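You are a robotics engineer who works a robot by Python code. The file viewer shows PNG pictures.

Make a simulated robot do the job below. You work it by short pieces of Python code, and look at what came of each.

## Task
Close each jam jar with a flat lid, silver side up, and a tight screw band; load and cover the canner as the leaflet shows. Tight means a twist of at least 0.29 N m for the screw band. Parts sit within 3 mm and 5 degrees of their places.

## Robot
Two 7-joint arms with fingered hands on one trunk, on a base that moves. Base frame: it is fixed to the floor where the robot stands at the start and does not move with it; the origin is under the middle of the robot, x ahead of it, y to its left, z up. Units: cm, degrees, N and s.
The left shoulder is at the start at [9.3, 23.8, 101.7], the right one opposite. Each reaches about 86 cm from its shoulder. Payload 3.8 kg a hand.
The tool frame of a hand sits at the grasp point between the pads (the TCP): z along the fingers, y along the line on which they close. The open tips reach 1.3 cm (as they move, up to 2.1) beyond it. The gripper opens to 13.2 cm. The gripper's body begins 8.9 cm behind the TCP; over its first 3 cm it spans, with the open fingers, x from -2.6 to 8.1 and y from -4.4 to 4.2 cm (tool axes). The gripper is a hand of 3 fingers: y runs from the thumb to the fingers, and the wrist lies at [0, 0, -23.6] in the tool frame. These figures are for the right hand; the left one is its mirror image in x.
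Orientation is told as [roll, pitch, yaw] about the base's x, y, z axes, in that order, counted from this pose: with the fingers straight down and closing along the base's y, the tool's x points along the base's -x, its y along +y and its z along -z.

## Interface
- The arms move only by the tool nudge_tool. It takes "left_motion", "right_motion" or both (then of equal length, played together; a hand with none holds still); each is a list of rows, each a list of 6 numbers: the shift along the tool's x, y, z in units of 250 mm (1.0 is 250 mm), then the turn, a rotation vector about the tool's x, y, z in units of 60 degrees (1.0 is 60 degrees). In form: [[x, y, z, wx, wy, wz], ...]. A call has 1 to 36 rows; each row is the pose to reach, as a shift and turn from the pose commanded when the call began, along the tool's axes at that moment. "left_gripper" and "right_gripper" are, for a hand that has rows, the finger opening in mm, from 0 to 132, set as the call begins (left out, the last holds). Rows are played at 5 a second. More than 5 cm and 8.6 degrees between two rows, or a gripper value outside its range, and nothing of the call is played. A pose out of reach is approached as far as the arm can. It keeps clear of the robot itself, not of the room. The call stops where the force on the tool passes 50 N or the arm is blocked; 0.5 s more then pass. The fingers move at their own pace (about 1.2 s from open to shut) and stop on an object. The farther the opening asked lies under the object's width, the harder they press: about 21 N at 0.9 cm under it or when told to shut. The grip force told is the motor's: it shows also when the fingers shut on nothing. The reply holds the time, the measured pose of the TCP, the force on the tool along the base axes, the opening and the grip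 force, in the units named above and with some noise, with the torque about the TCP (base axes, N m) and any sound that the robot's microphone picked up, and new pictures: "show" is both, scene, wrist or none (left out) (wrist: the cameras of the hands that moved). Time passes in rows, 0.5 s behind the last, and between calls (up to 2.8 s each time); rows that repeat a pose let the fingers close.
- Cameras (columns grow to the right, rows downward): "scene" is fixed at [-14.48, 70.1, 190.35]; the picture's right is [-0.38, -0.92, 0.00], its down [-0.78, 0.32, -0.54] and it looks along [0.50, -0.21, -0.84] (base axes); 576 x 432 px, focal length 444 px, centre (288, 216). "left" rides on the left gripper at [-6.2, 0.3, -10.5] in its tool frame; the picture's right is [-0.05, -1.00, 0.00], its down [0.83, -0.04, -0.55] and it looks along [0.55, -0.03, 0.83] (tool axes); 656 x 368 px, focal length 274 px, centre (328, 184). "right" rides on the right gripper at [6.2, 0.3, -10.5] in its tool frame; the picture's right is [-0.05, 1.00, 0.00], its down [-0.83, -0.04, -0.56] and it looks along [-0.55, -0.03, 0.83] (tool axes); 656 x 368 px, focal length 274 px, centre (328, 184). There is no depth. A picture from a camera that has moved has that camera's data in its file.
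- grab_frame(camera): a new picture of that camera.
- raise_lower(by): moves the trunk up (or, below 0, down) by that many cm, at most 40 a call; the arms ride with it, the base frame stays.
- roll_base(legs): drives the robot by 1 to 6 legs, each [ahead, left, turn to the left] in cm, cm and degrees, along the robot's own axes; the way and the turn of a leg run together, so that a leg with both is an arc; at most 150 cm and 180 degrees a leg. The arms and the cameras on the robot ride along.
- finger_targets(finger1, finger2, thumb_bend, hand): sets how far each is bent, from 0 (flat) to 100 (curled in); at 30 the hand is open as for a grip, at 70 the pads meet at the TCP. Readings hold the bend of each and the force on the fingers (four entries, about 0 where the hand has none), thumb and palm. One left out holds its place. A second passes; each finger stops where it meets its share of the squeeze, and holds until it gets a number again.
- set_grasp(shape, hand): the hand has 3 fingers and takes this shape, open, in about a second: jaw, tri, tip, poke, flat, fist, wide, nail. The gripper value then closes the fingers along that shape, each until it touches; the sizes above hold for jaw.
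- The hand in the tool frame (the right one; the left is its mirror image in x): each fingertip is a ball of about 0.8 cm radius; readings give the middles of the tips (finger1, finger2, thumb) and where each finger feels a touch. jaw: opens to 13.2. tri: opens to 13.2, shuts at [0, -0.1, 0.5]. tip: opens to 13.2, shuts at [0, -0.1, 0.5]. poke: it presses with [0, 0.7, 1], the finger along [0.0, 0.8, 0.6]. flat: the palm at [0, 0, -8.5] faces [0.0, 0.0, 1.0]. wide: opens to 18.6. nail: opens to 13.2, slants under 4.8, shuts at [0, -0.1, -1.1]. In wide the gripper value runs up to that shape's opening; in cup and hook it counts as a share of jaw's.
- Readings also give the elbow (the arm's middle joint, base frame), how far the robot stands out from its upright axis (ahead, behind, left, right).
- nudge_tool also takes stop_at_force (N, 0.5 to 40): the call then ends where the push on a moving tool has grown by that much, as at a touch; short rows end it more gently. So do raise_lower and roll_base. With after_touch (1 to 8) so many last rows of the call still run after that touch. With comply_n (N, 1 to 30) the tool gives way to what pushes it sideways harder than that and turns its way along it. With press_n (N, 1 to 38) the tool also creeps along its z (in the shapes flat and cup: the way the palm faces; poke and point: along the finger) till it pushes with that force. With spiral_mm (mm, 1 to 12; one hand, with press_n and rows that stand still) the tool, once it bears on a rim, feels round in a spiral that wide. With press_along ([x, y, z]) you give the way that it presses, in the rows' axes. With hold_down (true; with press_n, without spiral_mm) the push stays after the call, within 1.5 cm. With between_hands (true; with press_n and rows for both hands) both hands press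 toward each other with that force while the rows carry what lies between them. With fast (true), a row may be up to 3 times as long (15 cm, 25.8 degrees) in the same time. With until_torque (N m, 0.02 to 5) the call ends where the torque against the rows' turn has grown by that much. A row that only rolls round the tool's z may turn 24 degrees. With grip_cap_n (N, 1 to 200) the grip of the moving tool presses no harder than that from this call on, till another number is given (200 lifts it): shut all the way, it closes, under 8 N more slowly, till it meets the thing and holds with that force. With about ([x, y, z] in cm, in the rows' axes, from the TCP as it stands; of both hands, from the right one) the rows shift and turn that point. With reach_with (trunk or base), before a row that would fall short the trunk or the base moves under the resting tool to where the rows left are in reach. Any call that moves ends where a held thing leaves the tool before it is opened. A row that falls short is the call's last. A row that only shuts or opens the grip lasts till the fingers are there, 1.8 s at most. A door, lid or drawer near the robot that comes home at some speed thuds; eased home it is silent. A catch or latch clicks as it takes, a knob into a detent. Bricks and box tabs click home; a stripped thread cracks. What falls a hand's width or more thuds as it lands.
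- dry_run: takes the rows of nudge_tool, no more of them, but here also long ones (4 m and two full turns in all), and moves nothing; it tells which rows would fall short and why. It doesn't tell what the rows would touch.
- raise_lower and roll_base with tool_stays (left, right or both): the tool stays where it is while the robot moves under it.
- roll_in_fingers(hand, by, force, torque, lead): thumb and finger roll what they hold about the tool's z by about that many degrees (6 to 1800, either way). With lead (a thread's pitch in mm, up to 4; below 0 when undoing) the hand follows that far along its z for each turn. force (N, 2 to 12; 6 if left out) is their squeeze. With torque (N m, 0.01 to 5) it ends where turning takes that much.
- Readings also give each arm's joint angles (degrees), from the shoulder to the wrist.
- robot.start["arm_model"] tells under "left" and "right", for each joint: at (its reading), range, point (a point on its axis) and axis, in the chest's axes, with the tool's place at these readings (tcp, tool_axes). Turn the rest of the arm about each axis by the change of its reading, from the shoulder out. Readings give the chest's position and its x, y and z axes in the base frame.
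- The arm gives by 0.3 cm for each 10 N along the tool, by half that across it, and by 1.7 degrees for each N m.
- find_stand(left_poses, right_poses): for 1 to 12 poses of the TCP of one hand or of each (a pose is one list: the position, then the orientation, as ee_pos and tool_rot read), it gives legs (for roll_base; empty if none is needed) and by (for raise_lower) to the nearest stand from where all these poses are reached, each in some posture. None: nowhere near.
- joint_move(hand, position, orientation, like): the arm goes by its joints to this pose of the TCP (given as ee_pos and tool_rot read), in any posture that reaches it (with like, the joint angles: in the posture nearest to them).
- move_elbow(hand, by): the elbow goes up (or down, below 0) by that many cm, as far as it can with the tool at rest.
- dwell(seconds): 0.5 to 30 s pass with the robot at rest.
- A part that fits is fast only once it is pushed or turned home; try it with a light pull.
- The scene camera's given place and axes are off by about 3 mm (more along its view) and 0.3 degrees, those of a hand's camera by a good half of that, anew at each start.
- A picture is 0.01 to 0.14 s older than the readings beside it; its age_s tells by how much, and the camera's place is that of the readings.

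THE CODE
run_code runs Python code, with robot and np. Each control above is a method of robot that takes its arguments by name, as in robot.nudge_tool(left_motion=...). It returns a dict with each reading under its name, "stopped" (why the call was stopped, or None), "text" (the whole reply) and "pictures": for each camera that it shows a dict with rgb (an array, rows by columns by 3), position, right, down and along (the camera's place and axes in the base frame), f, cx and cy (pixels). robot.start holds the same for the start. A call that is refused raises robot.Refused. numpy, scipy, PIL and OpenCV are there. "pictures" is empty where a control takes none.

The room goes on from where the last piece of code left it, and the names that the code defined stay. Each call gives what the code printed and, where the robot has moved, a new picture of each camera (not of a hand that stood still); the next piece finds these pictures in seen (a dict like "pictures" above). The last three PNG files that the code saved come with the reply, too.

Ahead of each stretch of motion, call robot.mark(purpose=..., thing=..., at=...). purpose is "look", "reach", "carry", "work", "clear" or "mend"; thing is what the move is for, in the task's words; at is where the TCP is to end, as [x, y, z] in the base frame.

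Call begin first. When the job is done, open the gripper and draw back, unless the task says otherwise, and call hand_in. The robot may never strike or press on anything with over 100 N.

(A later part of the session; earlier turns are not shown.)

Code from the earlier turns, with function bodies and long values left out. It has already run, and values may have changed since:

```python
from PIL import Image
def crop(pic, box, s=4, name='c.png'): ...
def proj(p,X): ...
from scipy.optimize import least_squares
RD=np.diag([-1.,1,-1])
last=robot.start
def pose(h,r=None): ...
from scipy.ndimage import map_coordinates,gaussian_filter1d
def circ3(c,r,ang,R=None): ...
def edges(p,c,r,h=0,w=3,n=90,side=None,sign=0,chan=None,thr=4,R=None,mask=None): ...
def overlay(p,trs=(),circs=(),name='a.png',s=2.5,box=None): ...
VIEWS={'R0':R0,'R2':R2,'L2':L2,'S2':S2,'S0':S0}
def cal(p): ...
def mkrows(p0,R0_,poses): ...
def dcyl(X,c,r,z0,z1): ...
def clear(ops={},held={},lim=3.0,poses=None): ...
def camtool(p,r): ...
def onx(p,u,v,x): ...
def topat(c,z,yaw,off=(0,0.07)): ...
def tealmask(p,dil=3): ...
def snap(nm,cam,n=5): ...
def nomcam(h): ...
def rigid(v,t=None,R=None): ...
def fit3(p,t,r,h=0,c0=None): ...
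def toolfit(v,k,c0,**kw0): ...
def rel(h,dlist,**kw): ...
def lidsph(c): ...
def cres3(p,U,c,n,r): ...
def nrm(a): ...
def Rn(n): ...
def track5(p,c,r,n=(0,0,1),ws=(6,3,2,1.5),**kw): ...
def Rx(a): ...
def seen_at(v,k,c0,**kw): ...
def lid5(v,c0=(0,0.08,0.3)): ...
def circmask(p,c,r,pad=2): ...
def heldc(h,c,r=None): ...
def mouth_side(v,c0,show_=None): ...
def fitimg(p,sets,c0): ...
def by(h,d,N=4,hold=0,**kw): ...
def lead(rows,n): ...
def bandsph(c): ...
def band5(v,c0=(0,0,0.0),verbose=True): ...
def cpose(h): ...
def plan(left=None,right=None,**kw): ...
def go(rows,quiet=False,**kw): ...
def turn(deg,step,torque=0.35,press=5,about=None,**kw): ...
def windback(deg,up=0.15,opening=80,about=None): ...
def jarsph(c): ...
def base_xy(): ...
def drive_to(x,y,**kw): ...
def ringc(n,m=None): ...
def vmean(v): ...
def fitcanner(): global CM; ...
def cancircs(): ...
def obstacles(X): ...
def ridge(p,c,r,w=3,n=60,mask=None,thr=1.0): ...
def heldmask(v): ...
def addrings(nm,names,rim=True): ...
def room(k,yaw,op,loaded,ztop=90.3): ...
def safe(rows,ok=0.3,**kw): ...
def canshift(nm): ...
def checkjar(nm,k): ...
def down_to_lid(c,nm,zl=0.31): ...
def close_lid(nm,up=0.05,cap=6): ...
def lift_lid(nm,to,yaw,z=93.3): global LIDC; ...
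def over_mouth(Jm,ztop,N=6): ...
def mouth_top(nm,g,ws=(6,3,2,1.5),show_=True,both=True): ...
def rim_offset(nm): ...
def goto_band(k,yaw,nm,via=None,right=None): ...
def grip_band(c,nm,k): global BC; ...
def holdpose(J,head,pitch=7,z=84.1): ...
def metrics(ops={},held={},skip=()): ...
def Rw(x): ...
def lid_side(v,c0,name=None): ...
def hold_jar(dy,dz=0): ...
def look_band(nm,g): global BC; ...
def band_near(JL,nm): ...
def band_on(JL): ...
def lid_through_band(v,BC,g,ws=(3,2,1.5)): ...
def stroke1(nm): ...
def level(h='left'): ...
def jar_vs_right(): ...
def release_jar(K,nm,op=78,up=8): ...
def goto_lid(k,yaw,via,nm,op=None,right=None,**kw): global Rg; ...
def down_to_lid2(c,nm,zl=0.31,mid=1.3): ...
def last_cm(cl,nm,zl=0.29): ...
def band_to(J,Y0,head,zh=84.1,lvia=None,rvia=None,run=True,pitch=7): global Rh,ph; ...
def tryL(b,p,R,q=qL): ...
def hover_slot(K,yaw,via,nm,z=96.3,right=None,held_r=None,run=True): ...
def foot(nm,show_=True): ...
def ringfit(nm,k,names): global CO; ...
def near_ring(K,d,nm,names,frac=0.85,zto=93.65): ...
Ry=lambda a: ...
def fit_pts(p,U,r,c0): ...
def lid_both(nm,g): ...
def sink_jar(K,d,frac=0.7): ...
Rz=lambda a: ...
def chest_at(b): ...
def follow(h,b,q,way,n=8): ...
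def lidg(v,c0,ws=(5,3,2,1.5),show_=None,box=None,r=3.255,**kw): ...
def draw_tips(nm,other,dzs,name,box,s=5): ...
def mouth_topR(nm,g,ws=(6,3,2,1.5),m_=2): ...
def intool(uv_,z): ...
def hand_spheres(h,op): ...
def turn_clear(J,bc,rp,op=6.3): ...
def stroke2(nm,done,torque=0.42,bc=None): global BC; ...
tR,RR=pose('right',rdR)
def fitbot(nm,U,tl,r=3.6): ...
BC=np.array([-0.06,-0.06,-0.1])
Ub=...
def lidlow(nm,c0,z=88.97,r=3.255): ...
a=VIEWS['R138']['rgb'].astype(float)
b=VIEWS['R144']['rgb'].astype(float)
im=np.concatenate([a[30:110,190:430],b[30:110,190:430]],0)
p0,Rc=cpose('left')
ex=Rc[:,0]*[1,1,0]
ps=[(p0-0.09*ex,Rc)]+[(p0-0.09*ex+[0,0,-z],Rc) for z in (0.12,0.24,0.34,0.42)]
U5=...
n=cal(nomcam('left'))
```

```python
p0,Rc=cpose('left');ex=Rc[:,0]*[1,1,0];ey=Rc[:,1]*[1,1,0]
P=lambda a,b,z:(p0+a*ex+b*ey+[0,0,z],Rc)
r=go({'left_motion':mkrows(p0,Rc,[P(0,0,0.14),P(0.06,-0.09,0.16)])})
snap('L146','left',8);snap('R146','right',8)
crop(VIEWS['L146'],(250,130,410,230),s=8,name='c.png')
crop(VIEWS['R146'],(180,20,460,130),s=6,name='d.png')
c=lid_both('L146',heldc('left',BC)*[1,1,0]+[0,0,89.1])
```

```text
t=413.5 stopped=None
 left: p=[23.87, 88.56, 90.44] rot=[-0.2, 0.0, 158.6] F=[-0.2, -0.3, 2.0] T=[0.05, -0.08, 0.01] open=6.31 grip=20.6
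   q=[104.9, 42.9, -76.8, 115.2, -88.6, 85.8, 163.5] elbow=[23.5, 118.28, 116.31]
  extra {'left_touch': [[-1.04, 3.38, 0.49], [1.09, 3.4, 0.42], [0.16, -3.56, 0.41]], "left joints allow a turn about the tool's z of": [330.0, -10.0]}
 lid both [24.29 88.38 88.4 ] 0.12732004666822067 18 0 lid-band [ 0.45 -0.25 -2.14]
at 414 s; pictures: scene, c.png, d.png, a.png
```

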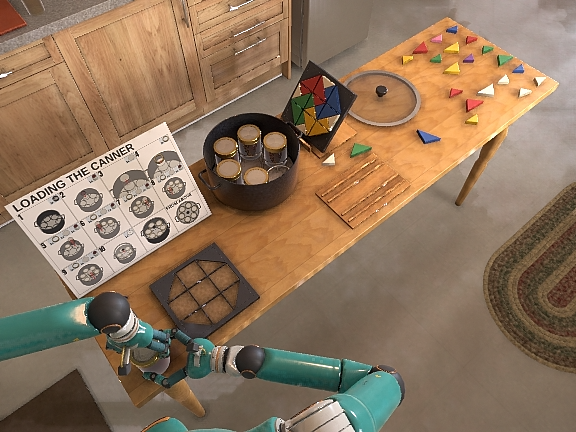

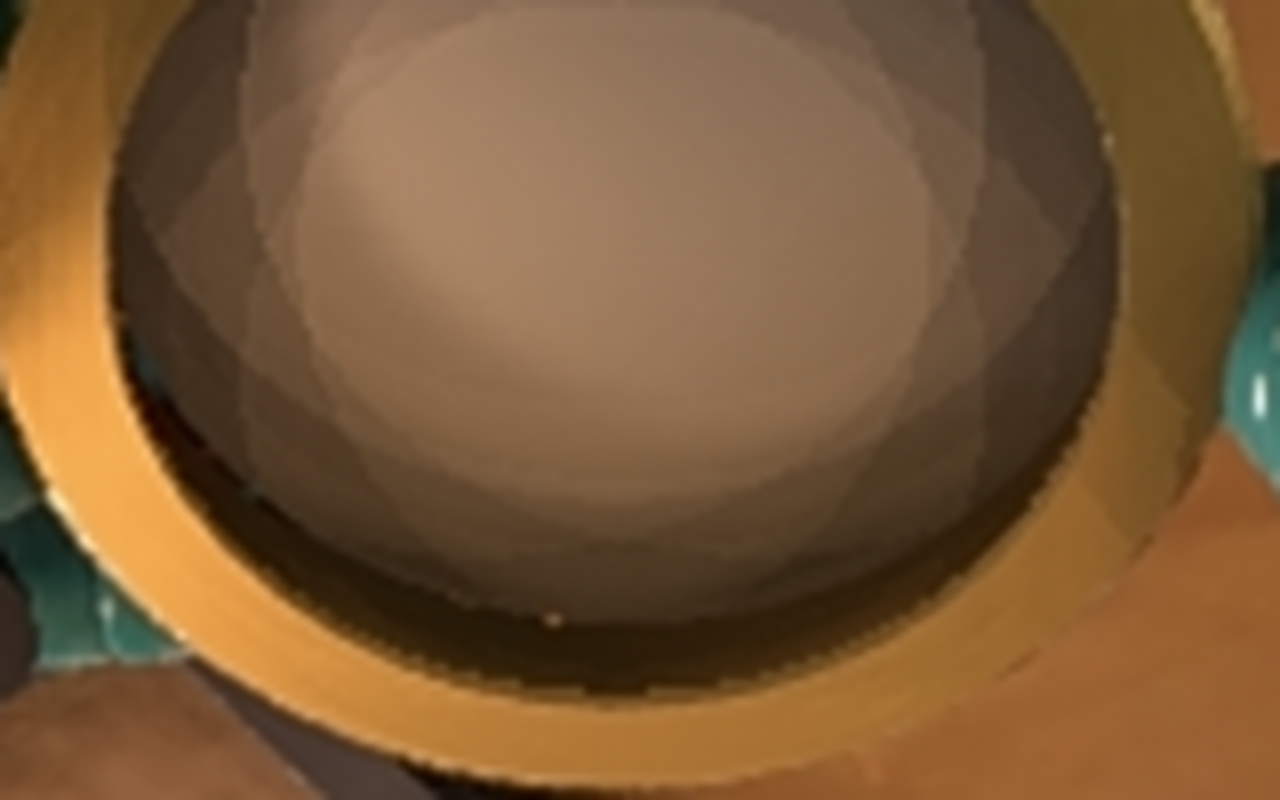

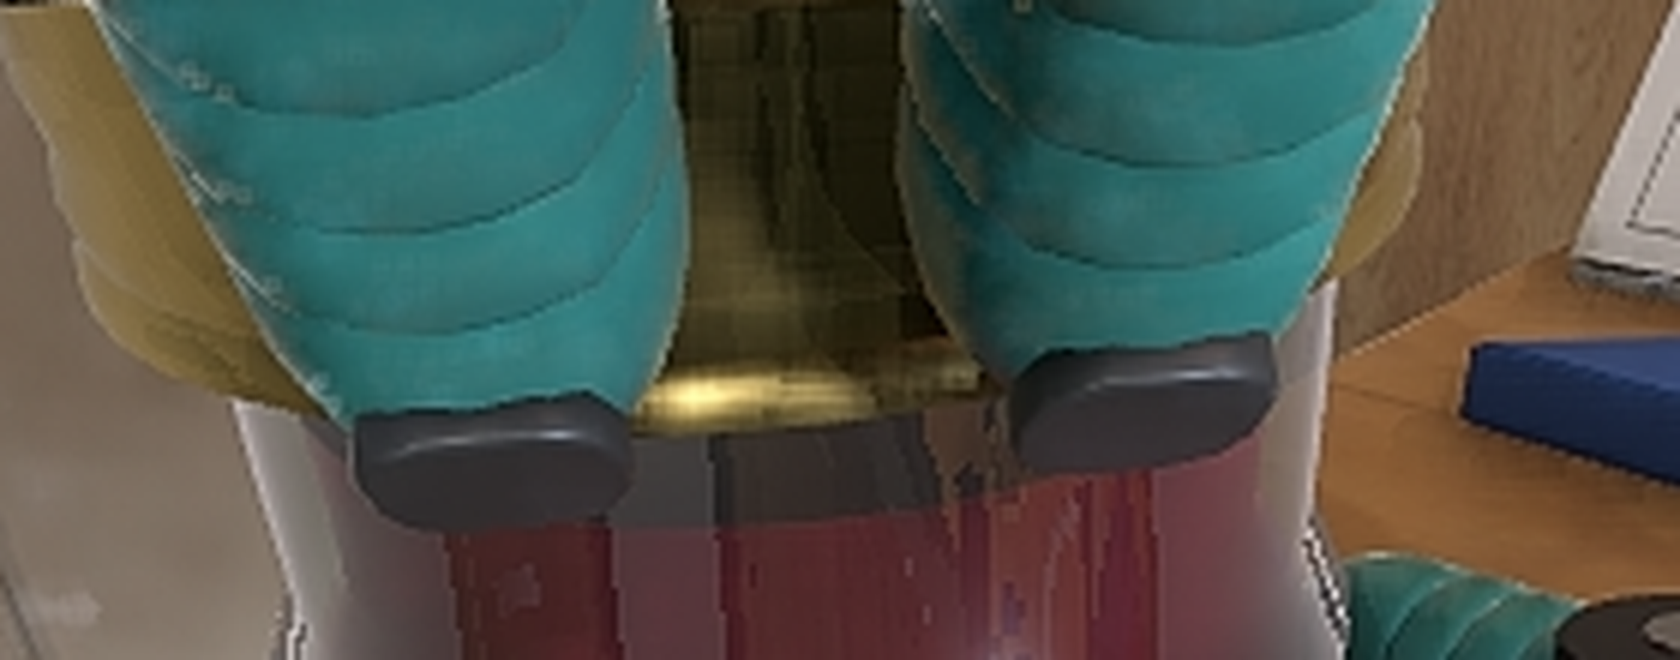

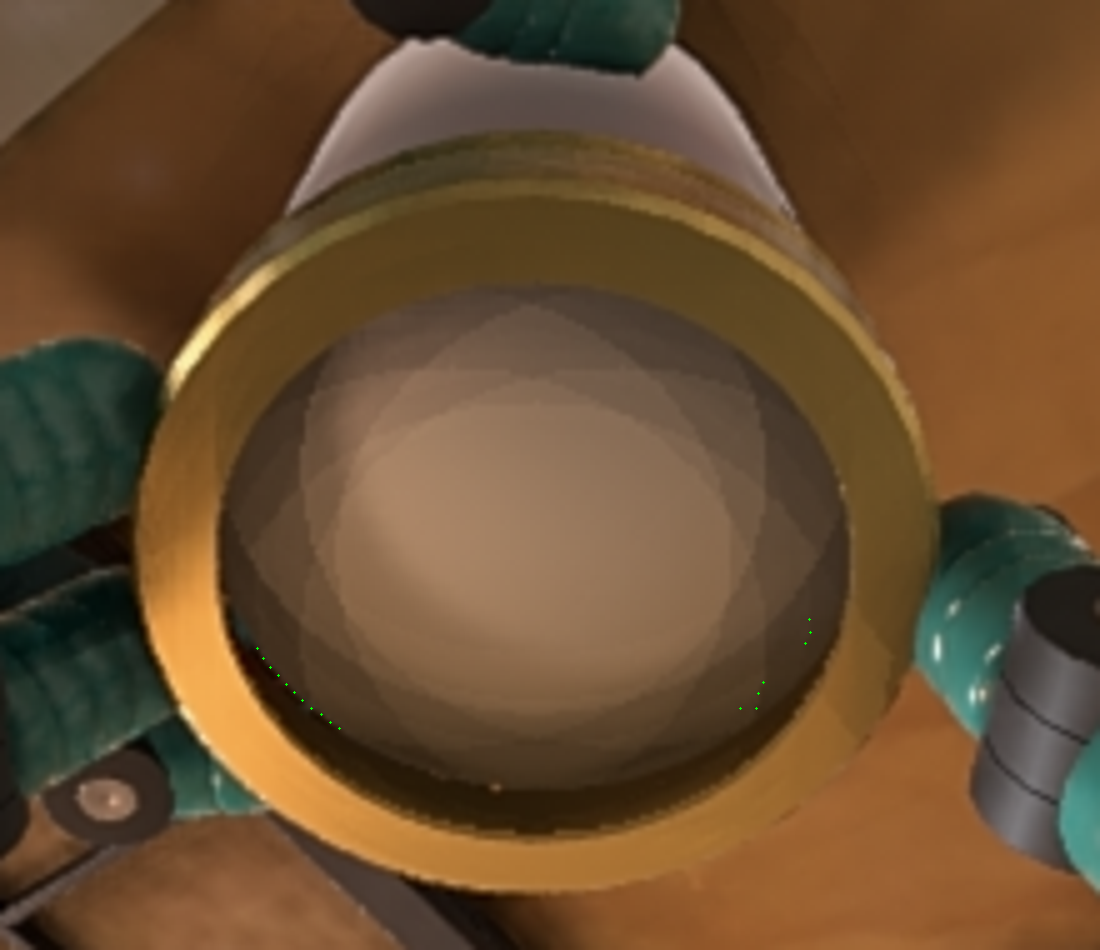

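```python
p0,Rc=cpose('left')
r=go({'left_motion':mkrows(p0,Rc,[(p0+[0,0,0.25],Rc),(p0+[0,0,0.5],Rc)])})
snap('L147','left',10);snap('R147','right',10)
c=lid_both('L147',heldc('left',BC)*[1,1,0]+[0,0,89.1])
a=VIEWS['R138']['rgb'].astype(float);b=VIEWS['R147']['rgb'].astype(float)
im=np.concatenate([a[10:110,180:440],b[10:110,180:440]],0);Image.fromarray(im.astype(np.uint8)).resize((260*6,200*6),Image.LANCZOS).save('c.png')
```

```text
t=414.3 stopped=None
 left: p=[23.92, 88.54, 91.01] rot=[-0.1, -0.1, 158.7] F=[0.1, -0.4, 0.5] T=[0.01, -0.02, -0.01] open=6.31 grip=21.4
   q=[105.2, 43.1, -76.4, 115.2, -88.0, 86.1, 163.4] elbow=[23.42, 118.24, 116.57]
  extra {'left_touch': [[-0.97, 3.43, 0.52], [1.11, 3.43, 0.49], [0.16, -3.64, 0.45]], "left joints allow a turn about the tool's z of": [330.0, -10.0]}
 lid both [23.9  88.68 89.24] 0.0985545583877806 61 0 lid-band [ 0.02  0.07 -1.87]
at 414 s; pictures: scene, left, a.png, c.png
```

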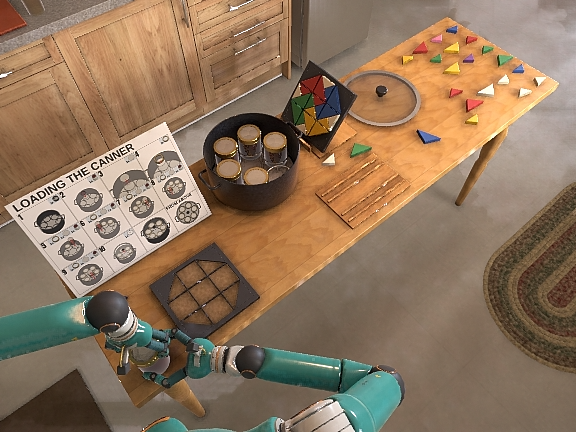

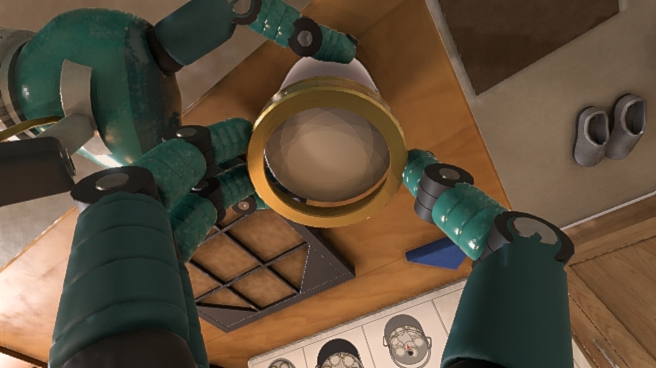

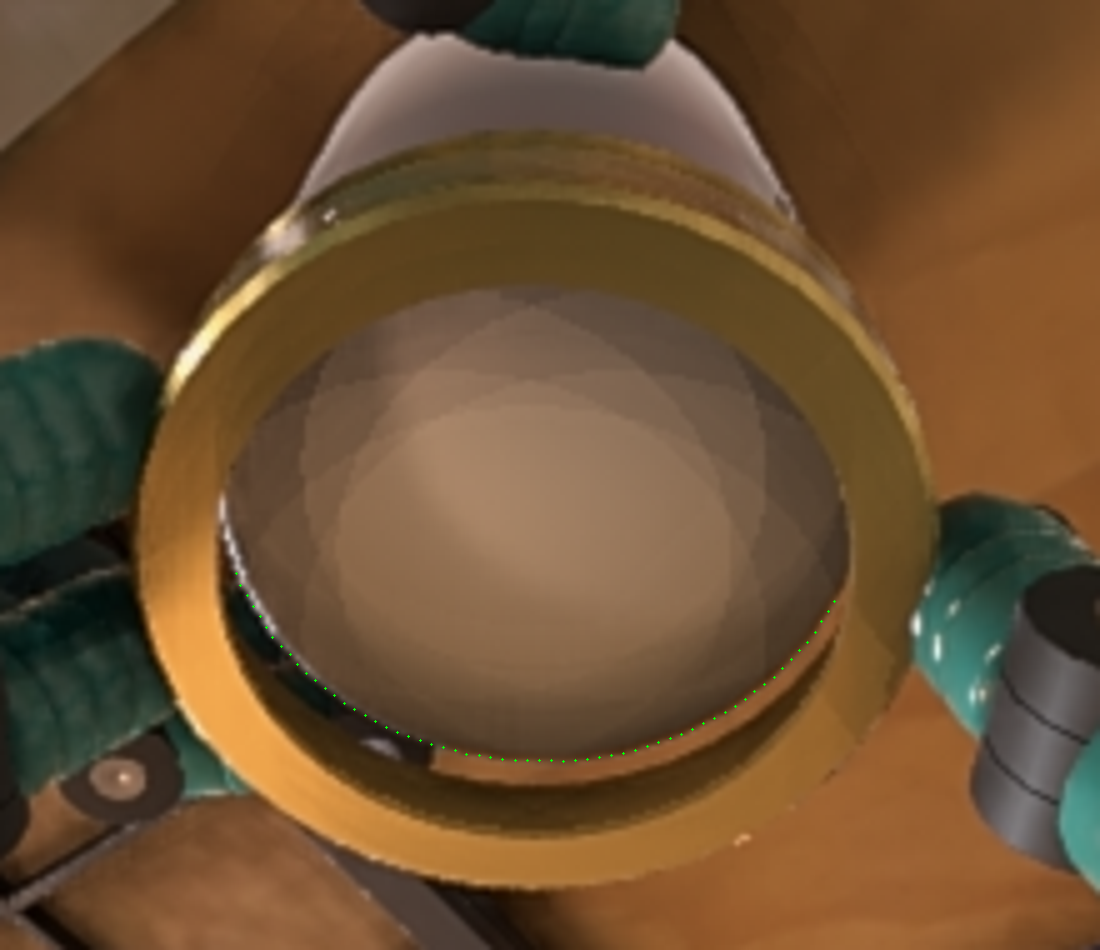

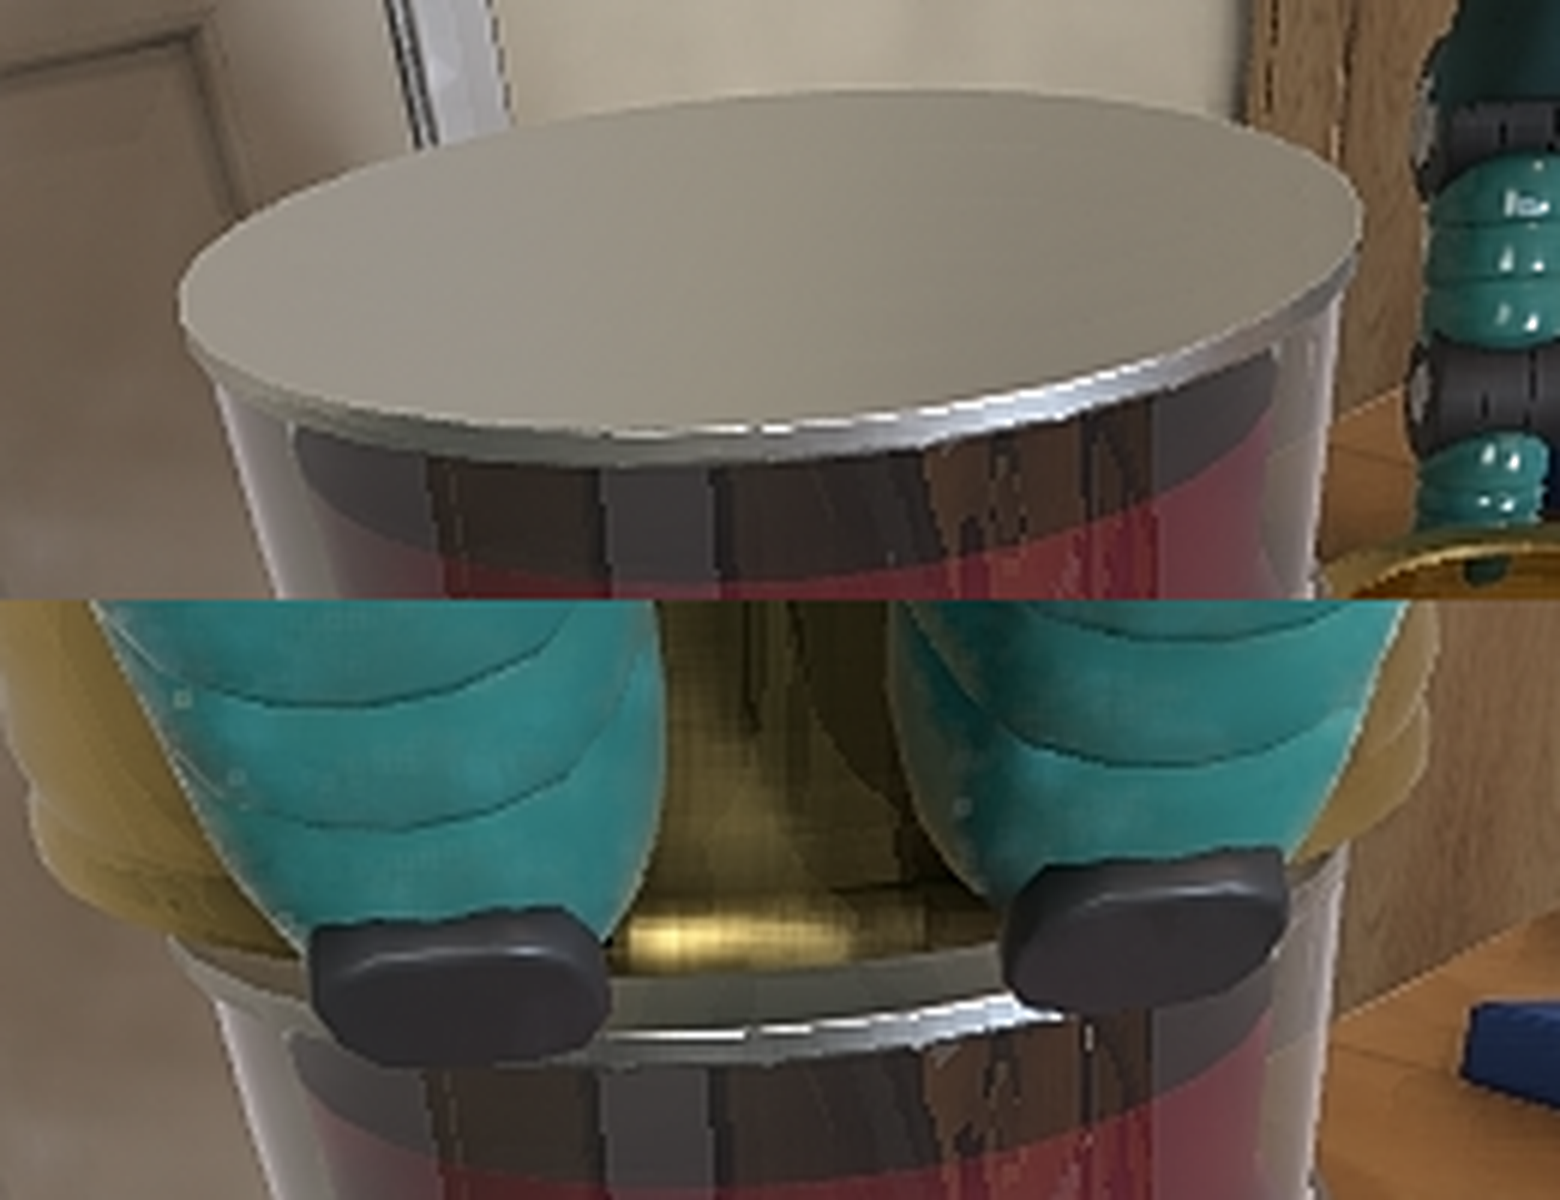

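```python
p0,Rc=cpose('left');ex=Rc[:,0]*[1,1,0];ey=Rc[:,1]*[1,1,0]
P=lambda a,b,z:(p0+a*ex+b*ey+[0,0,z],Rc)
r=go({'left_motion':mkrows(p0,Rc,[P(0.06,-0.08,-0.1),P(0.06,-0.08,-0.24)])})
snap('L148','left',12);snap('R148','right',12)
def gapfit(nm):
    v=VIEWS[nm];p=rigid(v);c=lid_both(nm,heldc('left',BC,v['rd'])*[1,1,0]+[0,0,89.1]);t,R=pose('left',v['rd']);print(nm,'tool',R.T@(c-heldc('left',BC,v['rd'])))
for nm in('L140','L143','L144','L147','L148'): gapfit(nm)
a=VIEWS['R143']['rgb'].astype(float);b=VIEWS['R148']['rgb'].astype(float)
im=np.concatenate([a[10:110,180:440],b[10:110,180:440]],0);Image.fromarray(im.astype(np.uint8)).resize((260*6,200*6),Image.LANCZOS).save('c.png')
```

```text
t=414.9 stopped=None
 left: p=[24.02, 88.55, 90.66] rot=[-0.1, -0.1, 158.7] F=[0.1, 0.2, -0.5] T=[0.02, -0.04, 0.0] open=6.31 grip=20.9
   q=[105.0, 43.2, -76.5, 115.2, -88.2, 85.9, 163.2] elbow=[23.29, 118.2, 116.49]
  extra {'left_touch': [[-1.03, 3.45, 0.5], [1.16, 3.38, 0.55], [0.17, -3.62, 0.42]], "left joints allow a turn about the tool's z of": [330.0, -10.0]}
 lid both [24.01 88.42 89.15] 0.07682618871461719 56 0 lid-band [-0.13 -0.08 -1.58]
L140 tool [-0.08  0.13  1.58]
 lid both [24.07 88.55 89.11] 0.3403618708068619 45 0 lid-band [ 0.14  0.05 -1.66]
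L143 tool [ 0.12 -0.1   1.66]
 lid both [23.77 88.77 89.15] 0.08088807661013603 58 0 lid-band [-0.11  0.02 -1.72]
L144 tool [-0.11  0.02  1.72]
 lid both [23.9  88.68 89.24] 0.09855731237885303 61 0 lid-band [ 0.02  0.07 -1.87]
L147 tool [-0.01 -0.06  1.87]
 lid both [24.04 88.69 89.23] 0.2205834033960384 41 0 lid-band [ 0.05  0.06 -1.53]
L148 tool [ 0.03 -0.07  1.53]
at 415 s; pictures: scene, a.png, c.png
```

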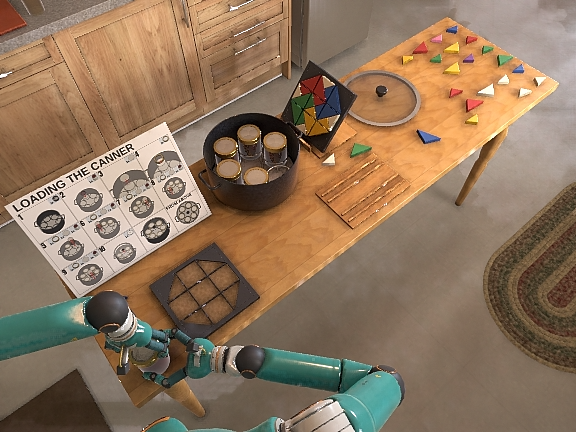

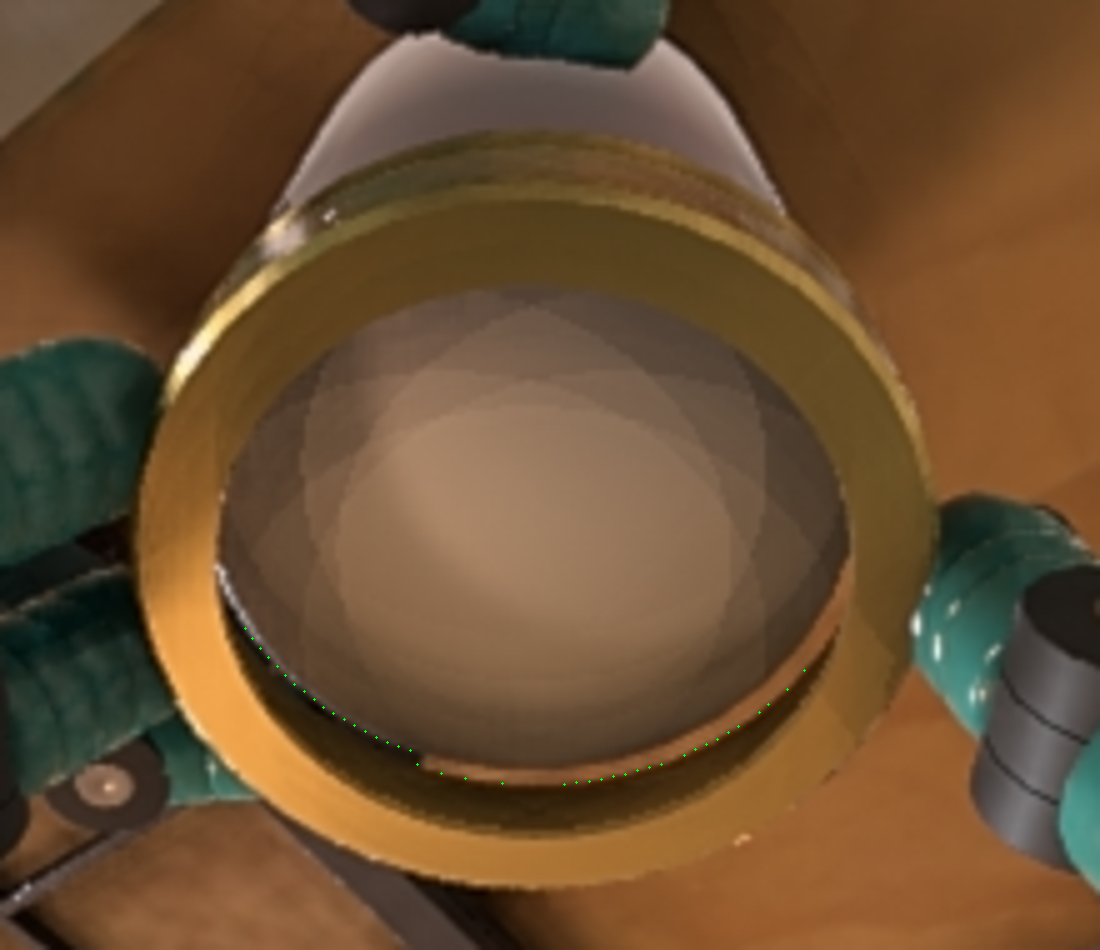

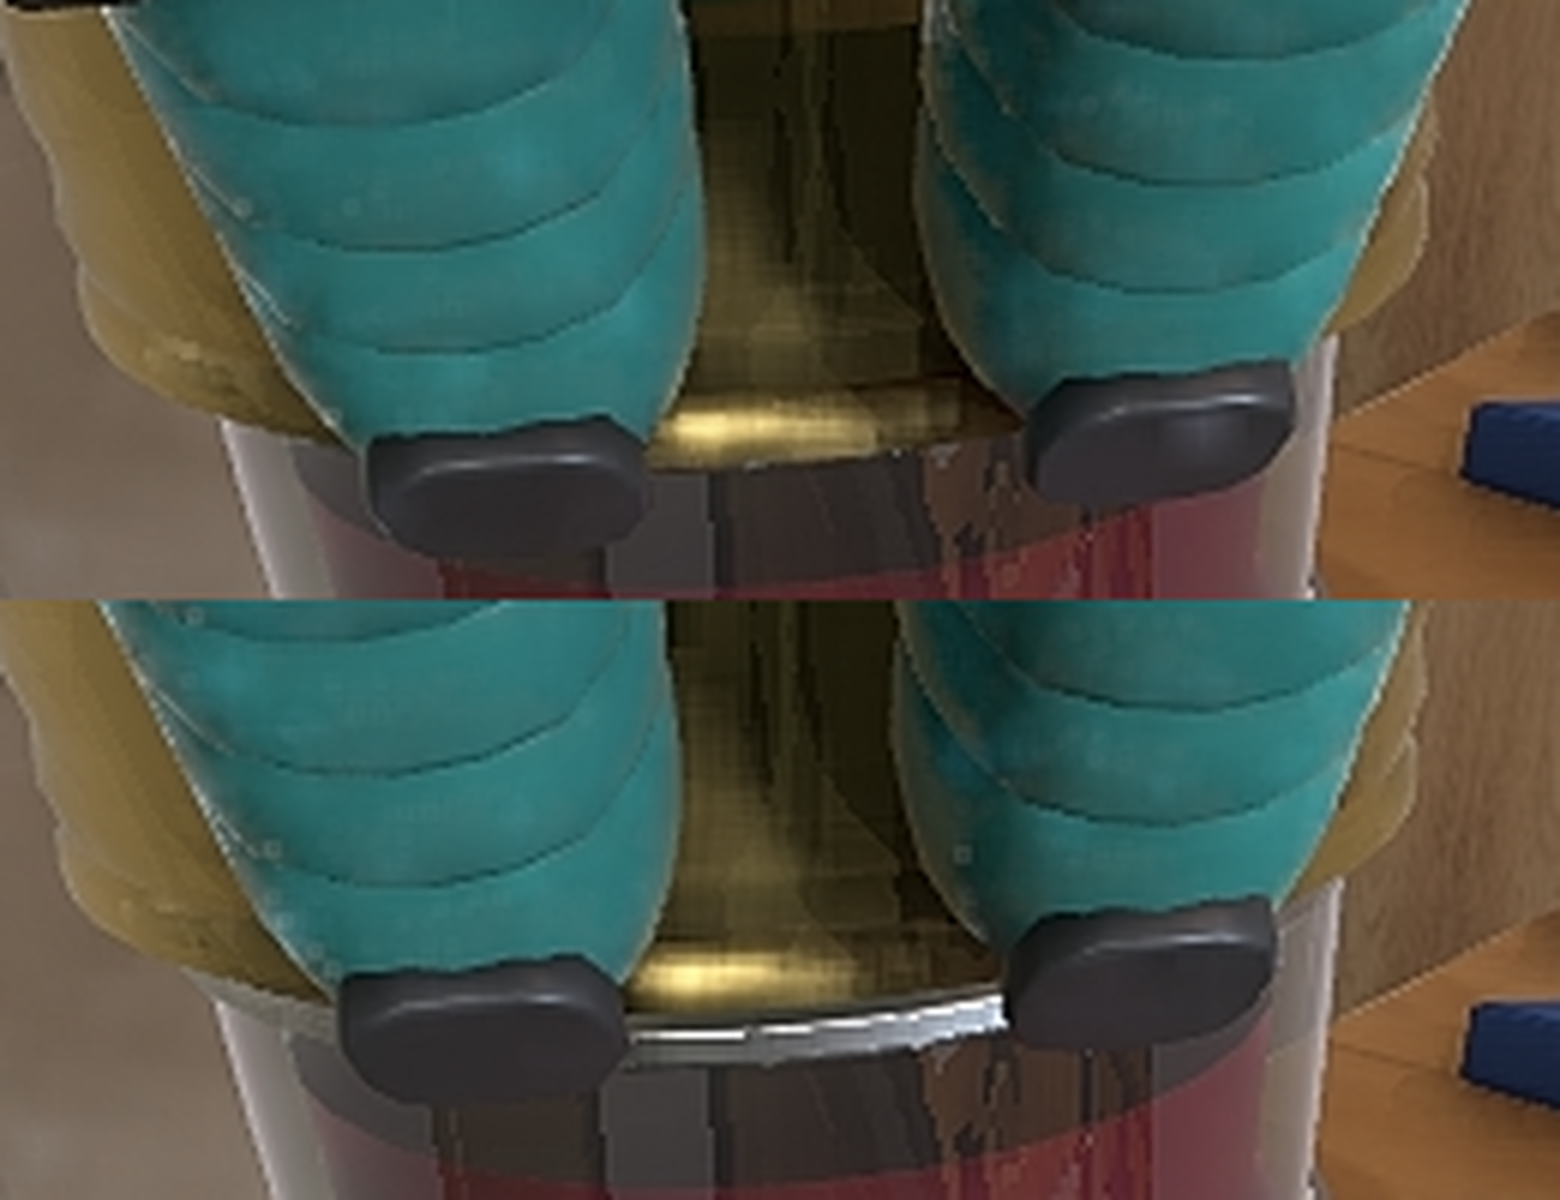

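```python
def circfit(p,U,c,r,free):
    def f(q):
        cc=np.array(c,float);rr=r
        cc[:2]=q[:2]
        if free=='z': cc[2]=q[2]
        if free=='r': rr=q[2]
        C=proj(p,circ3(cc,rr,np.arange(1440)*np.pi/720));k=np.linalg.norm(U[:,None]-C[None],axis=2).argmin(1)
        T=C[(k+1)%1440]-C[k-1];T/=np.linalg.norm(T,axis=1)[:,None];d=U-C[k];return d[:,0]*T[:,1]-d[:,1]*T[:,0]
    x0=list(c[:2])+([c[2]] if free=='z' else [r] if free=='r' else [])
    s=least_squares(f,x0,loss='cauchy',f_scale=.4);return s.x,np.median(abs(s.fun)).round(2)
for nm in('L139','L147','L148'):
    p=rigid(VIEWS[nm],np.zeros(3),RD);c0=RD@(BC+[0,0,1.45]);hole=circmask(p,RD@BC,2.7,0)
    r_=3.36
    for w in(2,1.5):
        U=edges(p,c0,r_,0,w,n=200,side='far',mask=~hole,thr=4,sign=-1)[0];x,e=circfit(p,U,c0,r_,'r');c0=np.r_[x[:2],c0[2]];r_=x[2]
    print(nm,'band inner',RD@c0,round(r_,3),e,len(U))
out=[]
for nm,dz in(('L140',1.5),('L143',1.52),('L144',1.7),('L147',1.92),('L148',1.68)):
    p=rigid(VIEWS[nm],np.zeros(3),RD);c0=RD@(BC+[-0.1,0,dz]);hole=circmask(p,RD@BC,2.7,0)&circmask(p,RD@(BC+[0,0,1.45]),3.28,0)
    for w in(2,1.5):
        U=edges(p,c0,3.255,0,w,n=200,side='far',mask=~hole,thr=4)[0];x,e=circfit(p,U,c0,3.255,None);c0=np.r_[x,c0[2]]
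    print(nm,'lid-band',RD@c0-BC,e,len(U))
overlay(p,[dict(U=U)],box=(250,130,410,230),s=9)
```

```text
L139 band inner [-0.16  0.01  1.35] 3.391 0.15 57
L147 band inner [-0.13 -0.04  1.35] 3.328 0.07 56
L148 band inner [-0.04 -0.1   1.35] 3.236 0.11 57
L140 lid-band [-0.14  0.15  1.5 ] 0.1 80
L143 lid-band [ 0.01 -0.09  1.52] 0.31 75
L144 lid-band [-0.12  0.02  1.7 ] 0.1 86
L147 lid-band [ 0.04 -0.06  1.92] 0.1 89
L148 lid-band [-0.02  0.08  1.68] 0.09 86
at 415 s; pictures: a.png
```

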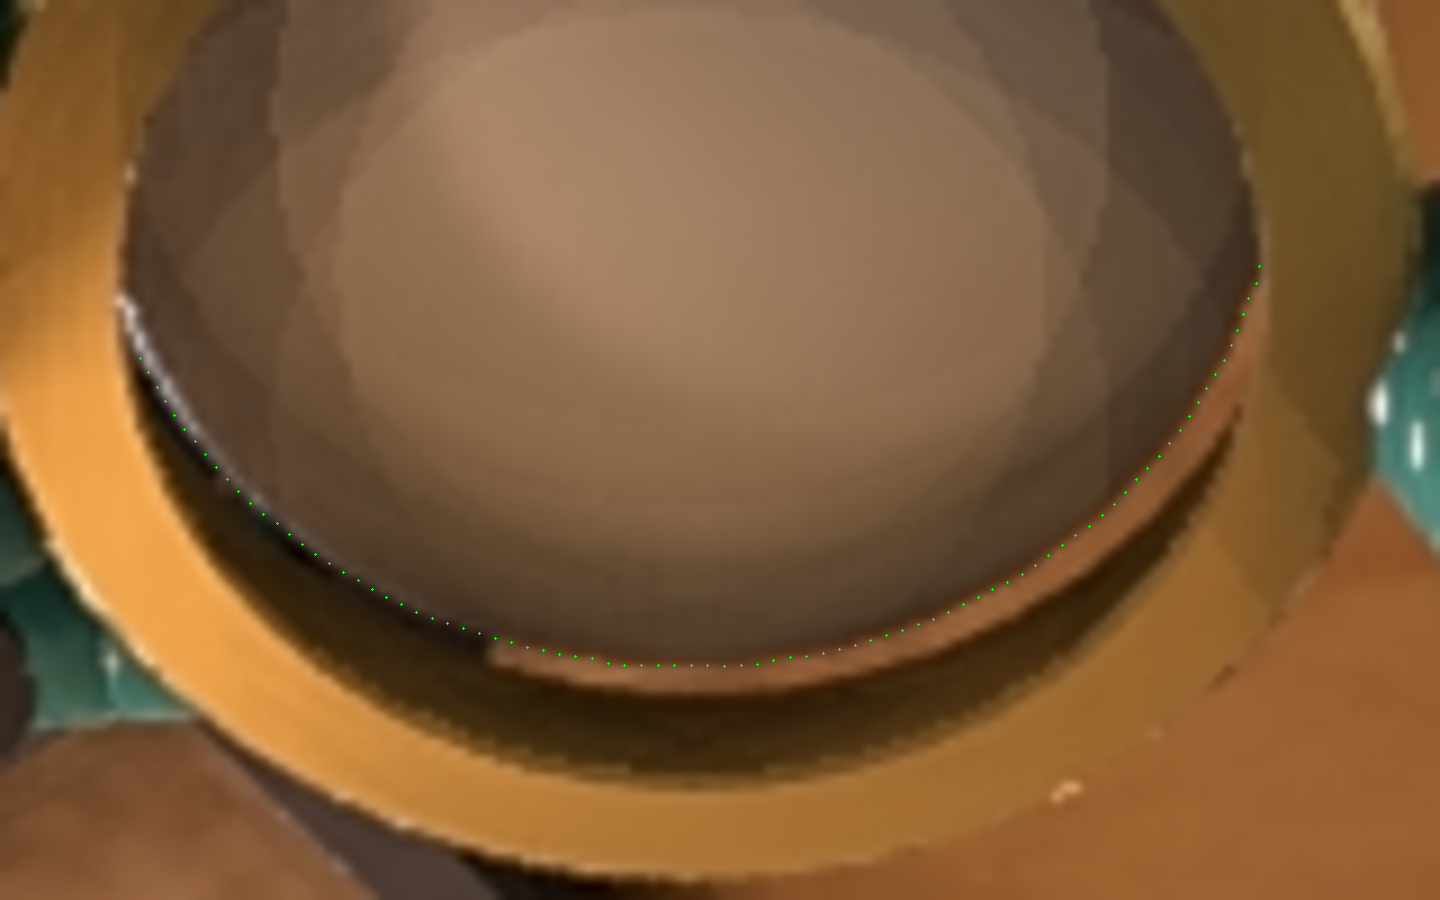

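```python
print(last['time_s'],last['left_ee_pos'])
for nm in('L140','L143','L144','L145','L146','L147','L148'):
    g=VIEWS[nm]['rgb'].astype(float);row=[]
    for y in(76,80,84):
        s=gaussian_filter1d(g[y,:,2]-0.4*g[y,:,0],1,order=1);l=270+np.argmax(s[270:310]);r_=350+np.argmin(s[350:395])
        f=lambda k:k+0.5*(s[k-1]-s[k+1])/(s[k-1]-2*s[k]+s[k+1])
        row.append(((f(l)+f(r_))/2,f(r_)-f(l)))
    print(nm,np.mean(row,0))
```

```text
414.9 [24.02, 88.55, 90.66]
L140 [324.31  94.17]
L143 [327.1   90.58]
L144 [326.97  89.53]
L145 [328.12  87.22]
L146 [327.34  88.99]
L147 [327.85  88.59]
L148 [325.7   89.52]
at 415 s; pictures: none, as the robot has not moved
```

```python
p0,Rc=cpose('left');ex=Rc[:,0]*[1,1,0];ey=Rc[:,1]*[1,1,0]
P=lambda a,b,z:(p0+a*ex+b*ey+[0,0,z],Rc)
robot.mark(purpose='carry',thing='screw band',at=[float(x) for x in p0+[0,0,-0.75]])
ps=[P(0.0,.06,-0.04),P(0.0,.06,-0.15),P(0.0,.06,-0.27),P(0.02,.06,-0.39),P(0.06,.06,-0.51),P(0.1,.06,-0.64)]+[P(0.12,.06,-z) for z in(0.78,0.92,1.06,1.2,1.34)]
r=go({'left_motion':mkrows(p0,Rc,ps)},stop_at_force=4);print('band top',heldc('left',BC))
snap('L149','left',8);c3,n,t=band5(VIEWS['L149'],BC);print(heldc('left',c3))
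snap('R149','right',8);crop(VIEWS['R149'],(180,20,460,130),s=5,name='d.png');crop(VIEWS['L149'],(230,40,430,240),s=4,name='c.png')
```

```text
t=417.4 stopped=stopped in row 10 (left hand): the force on the tool changed by as much as was asked; the commanded pose now lies on the row's line, as far along as the tool got
 left: p=[24.09, 88.39, 89.92] rot=[-0.1, -0.1, 158.7] F=[-0.7, 0.9, 1.5] T=[-0.01, 0.03, 0.01] open=6.31 grip=21.3
   q=[104.2, 42.9, -77.0, 114.9, -89.3, 85.4, 163.2] elbow=[23.43, 118.43, 115.87]
  extra {'left_touch': [[-1.03, 3.43, 0.46], [1.1, 3.33, 0.49], [0.12, -3.58, 0.41]], "left joints allow a turn about the tool's z of": [330.0, -10.0], 'stopped in row 10 (left hand)': "the force on the tool changed by as much as was asked; the commanded pose now lies on the row's line, as far along as the tool got"}
band top [24.06 88.47 90.02]
 band in tool [-0.02 -0.04 -0.01] tilt deg [-0.73 -0.73] 81 0.27 | level fit [-0.04 -0.04 -0.06] 0.39
[24.07 88.44 89.98]
at 417 s; pictures: scene, left, d.png, c.png
```

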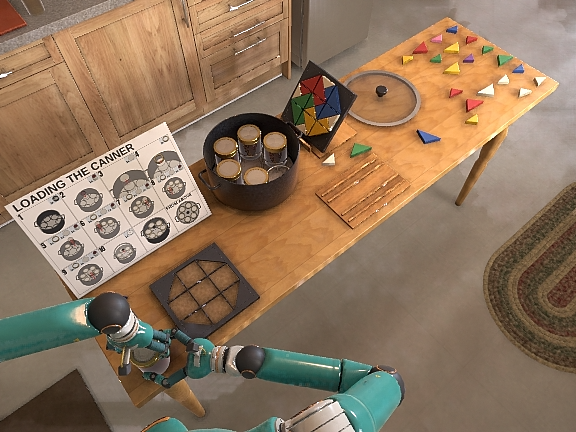

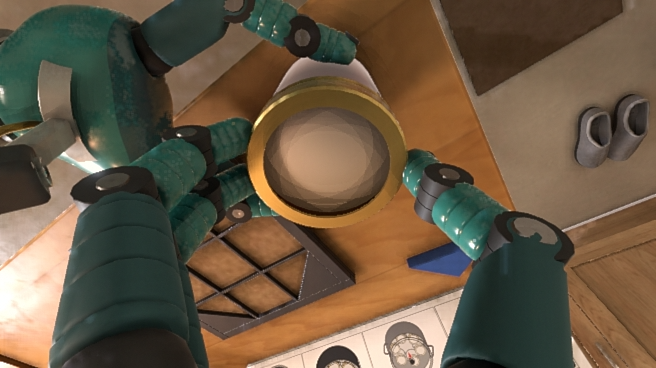

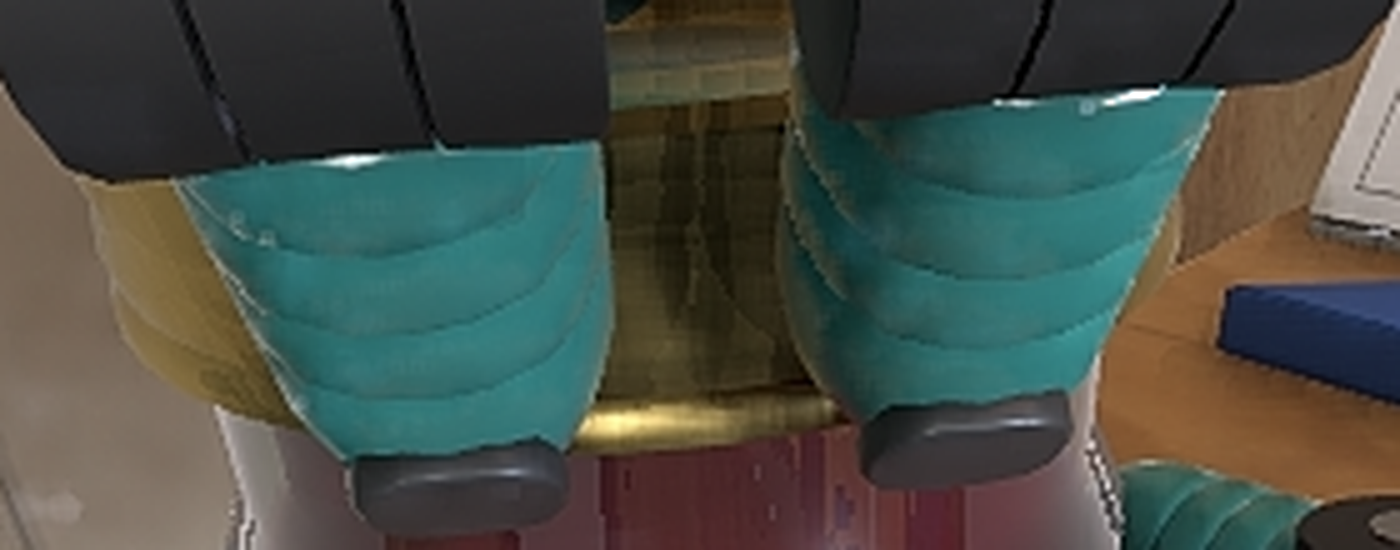

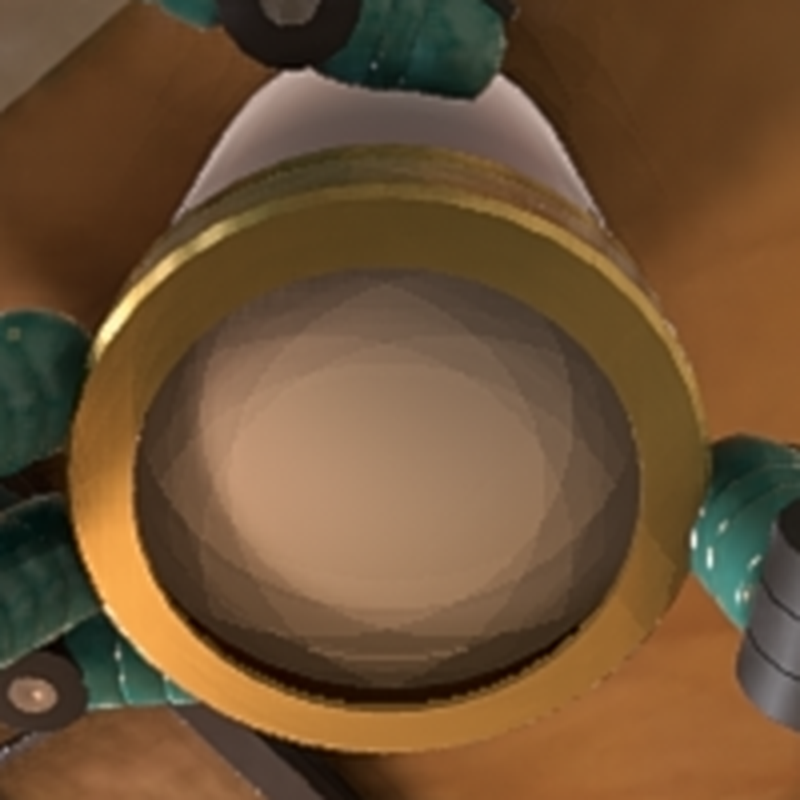

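```python
robot.mark(purpose='work',thing='screw band',at=[float(x) for x in pose('left')[0]+[0,0,-0.7]])
r,d1=stroke1('L150');print(d1)
```

```text
t=422.0 stopped=None
 left: p=[24.02, 88.61, 89.36] rot=[0.2, 0.2, -168.0] F=[-0.3, 0.1, 2.1] T=[-0.01, 0.0, 0.04] open=6.33 grip=20.9
   q=[101.4, 42.3, -75.0, 115.2, -91.5, 87.2, -163.2] elbow=[23.46, 118.55, 114.45]
  extra {'left_touch': [[-0.96, 3.36, 0.48], [1.15, 3.37, 0.51], [0.06, -3.55, 0.44]], "left joints allow a turn about the tool's z of": [0.0, -330.0]}
t=422.0 stopped=None
 right: p=[24.13, 87.96, 84.49] rot=[0.8, 83.2, -117.1] F=[-0.2, 1.5, -0.1] T=[0.01, 0.02, -0.06] open=6.27 grip=17.7
   q=[23.2, 43.0, -42.8, 123.2, 49.3, -10.9, 72.9] elbow=[-3.72, 42.61, 87.86]
 turned 326.4 sank 0.56 [10.6, 10.9, 0.0, 0.1, 20.5, 0.1] [9.2, 9.3, 0.0, 0.0, 19.1, 0.0]
 band in tool [-0.05 -0.07 -0.13] tilt deg [0.13 0.16] 90 0.22 | level fit [-0.05 -0.07 -0.12] 0.22
band top [23.96 88.67 89.48]
326.2
at 422 s; pictures: scene, left
```

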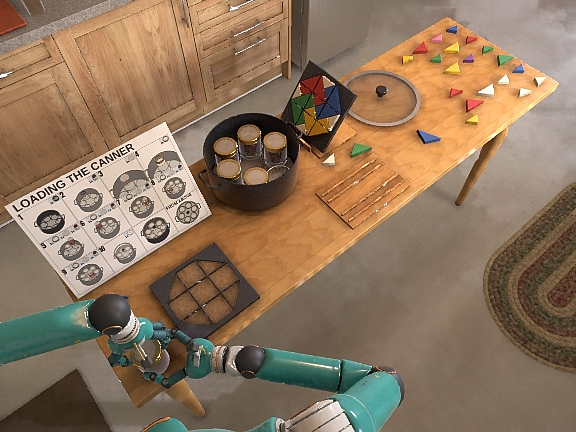

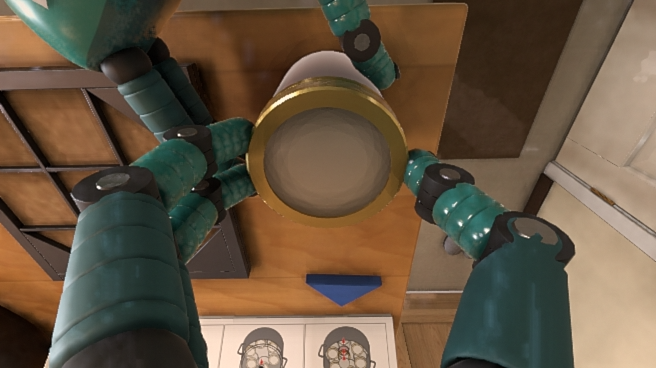

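```python
r=stroke2('L151',d1)
snap('L152','left');c3,n,t=band5(VIEWS['L152'],BC);print('band top',heldc('left',c3))
print([k for k in r if 'sound' in k or 'hear' in k], r['text'][:300])
```

```text
t=426.5 stopped=None
 left: p=[24.06, 88.57, 89.34] rot=[-0.2, 0.1, 157.5] F=[-0.5, 0.3, -0.2] T=[-0.03, 0.04, 0.03] open=7.91 grip=0.1
   q=[97.7, 40.9, -70.4, 115.0, -93.6, 91.6, 162.0] elbow=[23.29, 118.6, 112.51]
  extra {"left joints allow a turn about the tool's z of": [330.0, -10.0]}
 band in tool [-0.08 -0.12 -0.15] tilt deg [ 0.14 -0.01] 90 0.17 | level fit [-0.08 -0.12 -0.14] 0.17
 regrip shift [-0.02 -0.01 -0.04]
[0.8, 1.1, 0.1] [10.2, 9.6, 0.0, 0.0, 21.0, 0.1]
t=433.0 stopped=stopped in row 20 (left hand): the torque grew by the amount asked; the commanded pose is now the measured one
 left: p=[23.91, 88.39, 89.17] rot=[-0.2, -0.3, 19.8] F=[1.0, -1.7, 1.2] T=[0.04, 0.01, 0.28] open=6.27 grip=20.7
   q=[98.6, 41.4, -72.1, 115.4, -93.5, 89.9, 24.7] elbow=[23.37, 118.4, 112.95]
  extra {'left_touch': [[-0.9, 3.49, 0.48], [1.06, 3.6, 0.48], [0.02, -3.46, 0.28]], "left joints allow a turn about the tool's z of": [190.0, -150.0], 'stopped in row 20 (left hand)': 'the torque grew by the amount asked; the commanded pose is now the measured one'}
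t=433.0 stopped=stopped in row 20 (left hand): the torque grew by the amount asked; the commanded pose is now the measured one
 right: p=[24.18, 87.97, 84.48] rot=[0.7, 83.4, -118.1] F=[-2.0, 2.3, -0.6] T=[0.03, 0.05, -0.25] open=6.37 grip=19.7
   q=[21.7, 41.5, -41.3, 123.5, 47.9, -12.1, 72.9] elbow=[-4.66, 42.69, 87.11]
 turned 137.10000000000002 total 463.3
 band in tool [-0.07 -0.02 -0.1 ] tilt deg [0.65 0.03] 81 0.28 | level fit [-0.05 -0.02 -0.05] 0.32
band top [23.97 88.39 89.22]
[] time_s: 433.0
left_ee_pos: [23.91, 88.39, 89.17]
left_tool_rot: [-0.2, -0.3, 19.8]
left_wrist_force: [1.0, -1.7, 1.2]
left_wrist_torque: [0.04, 0.01, 0.28]
left_opening: 6.27
left_finger_force: 20.7
left_shape: jaw
left_bend: [51.0, 51.0, 51.0]
left_finger forces: [10.0, 11.0, 0.0, 0.0, 21.9, 0.0]
l
at 433 s; pictures: scene, left
```

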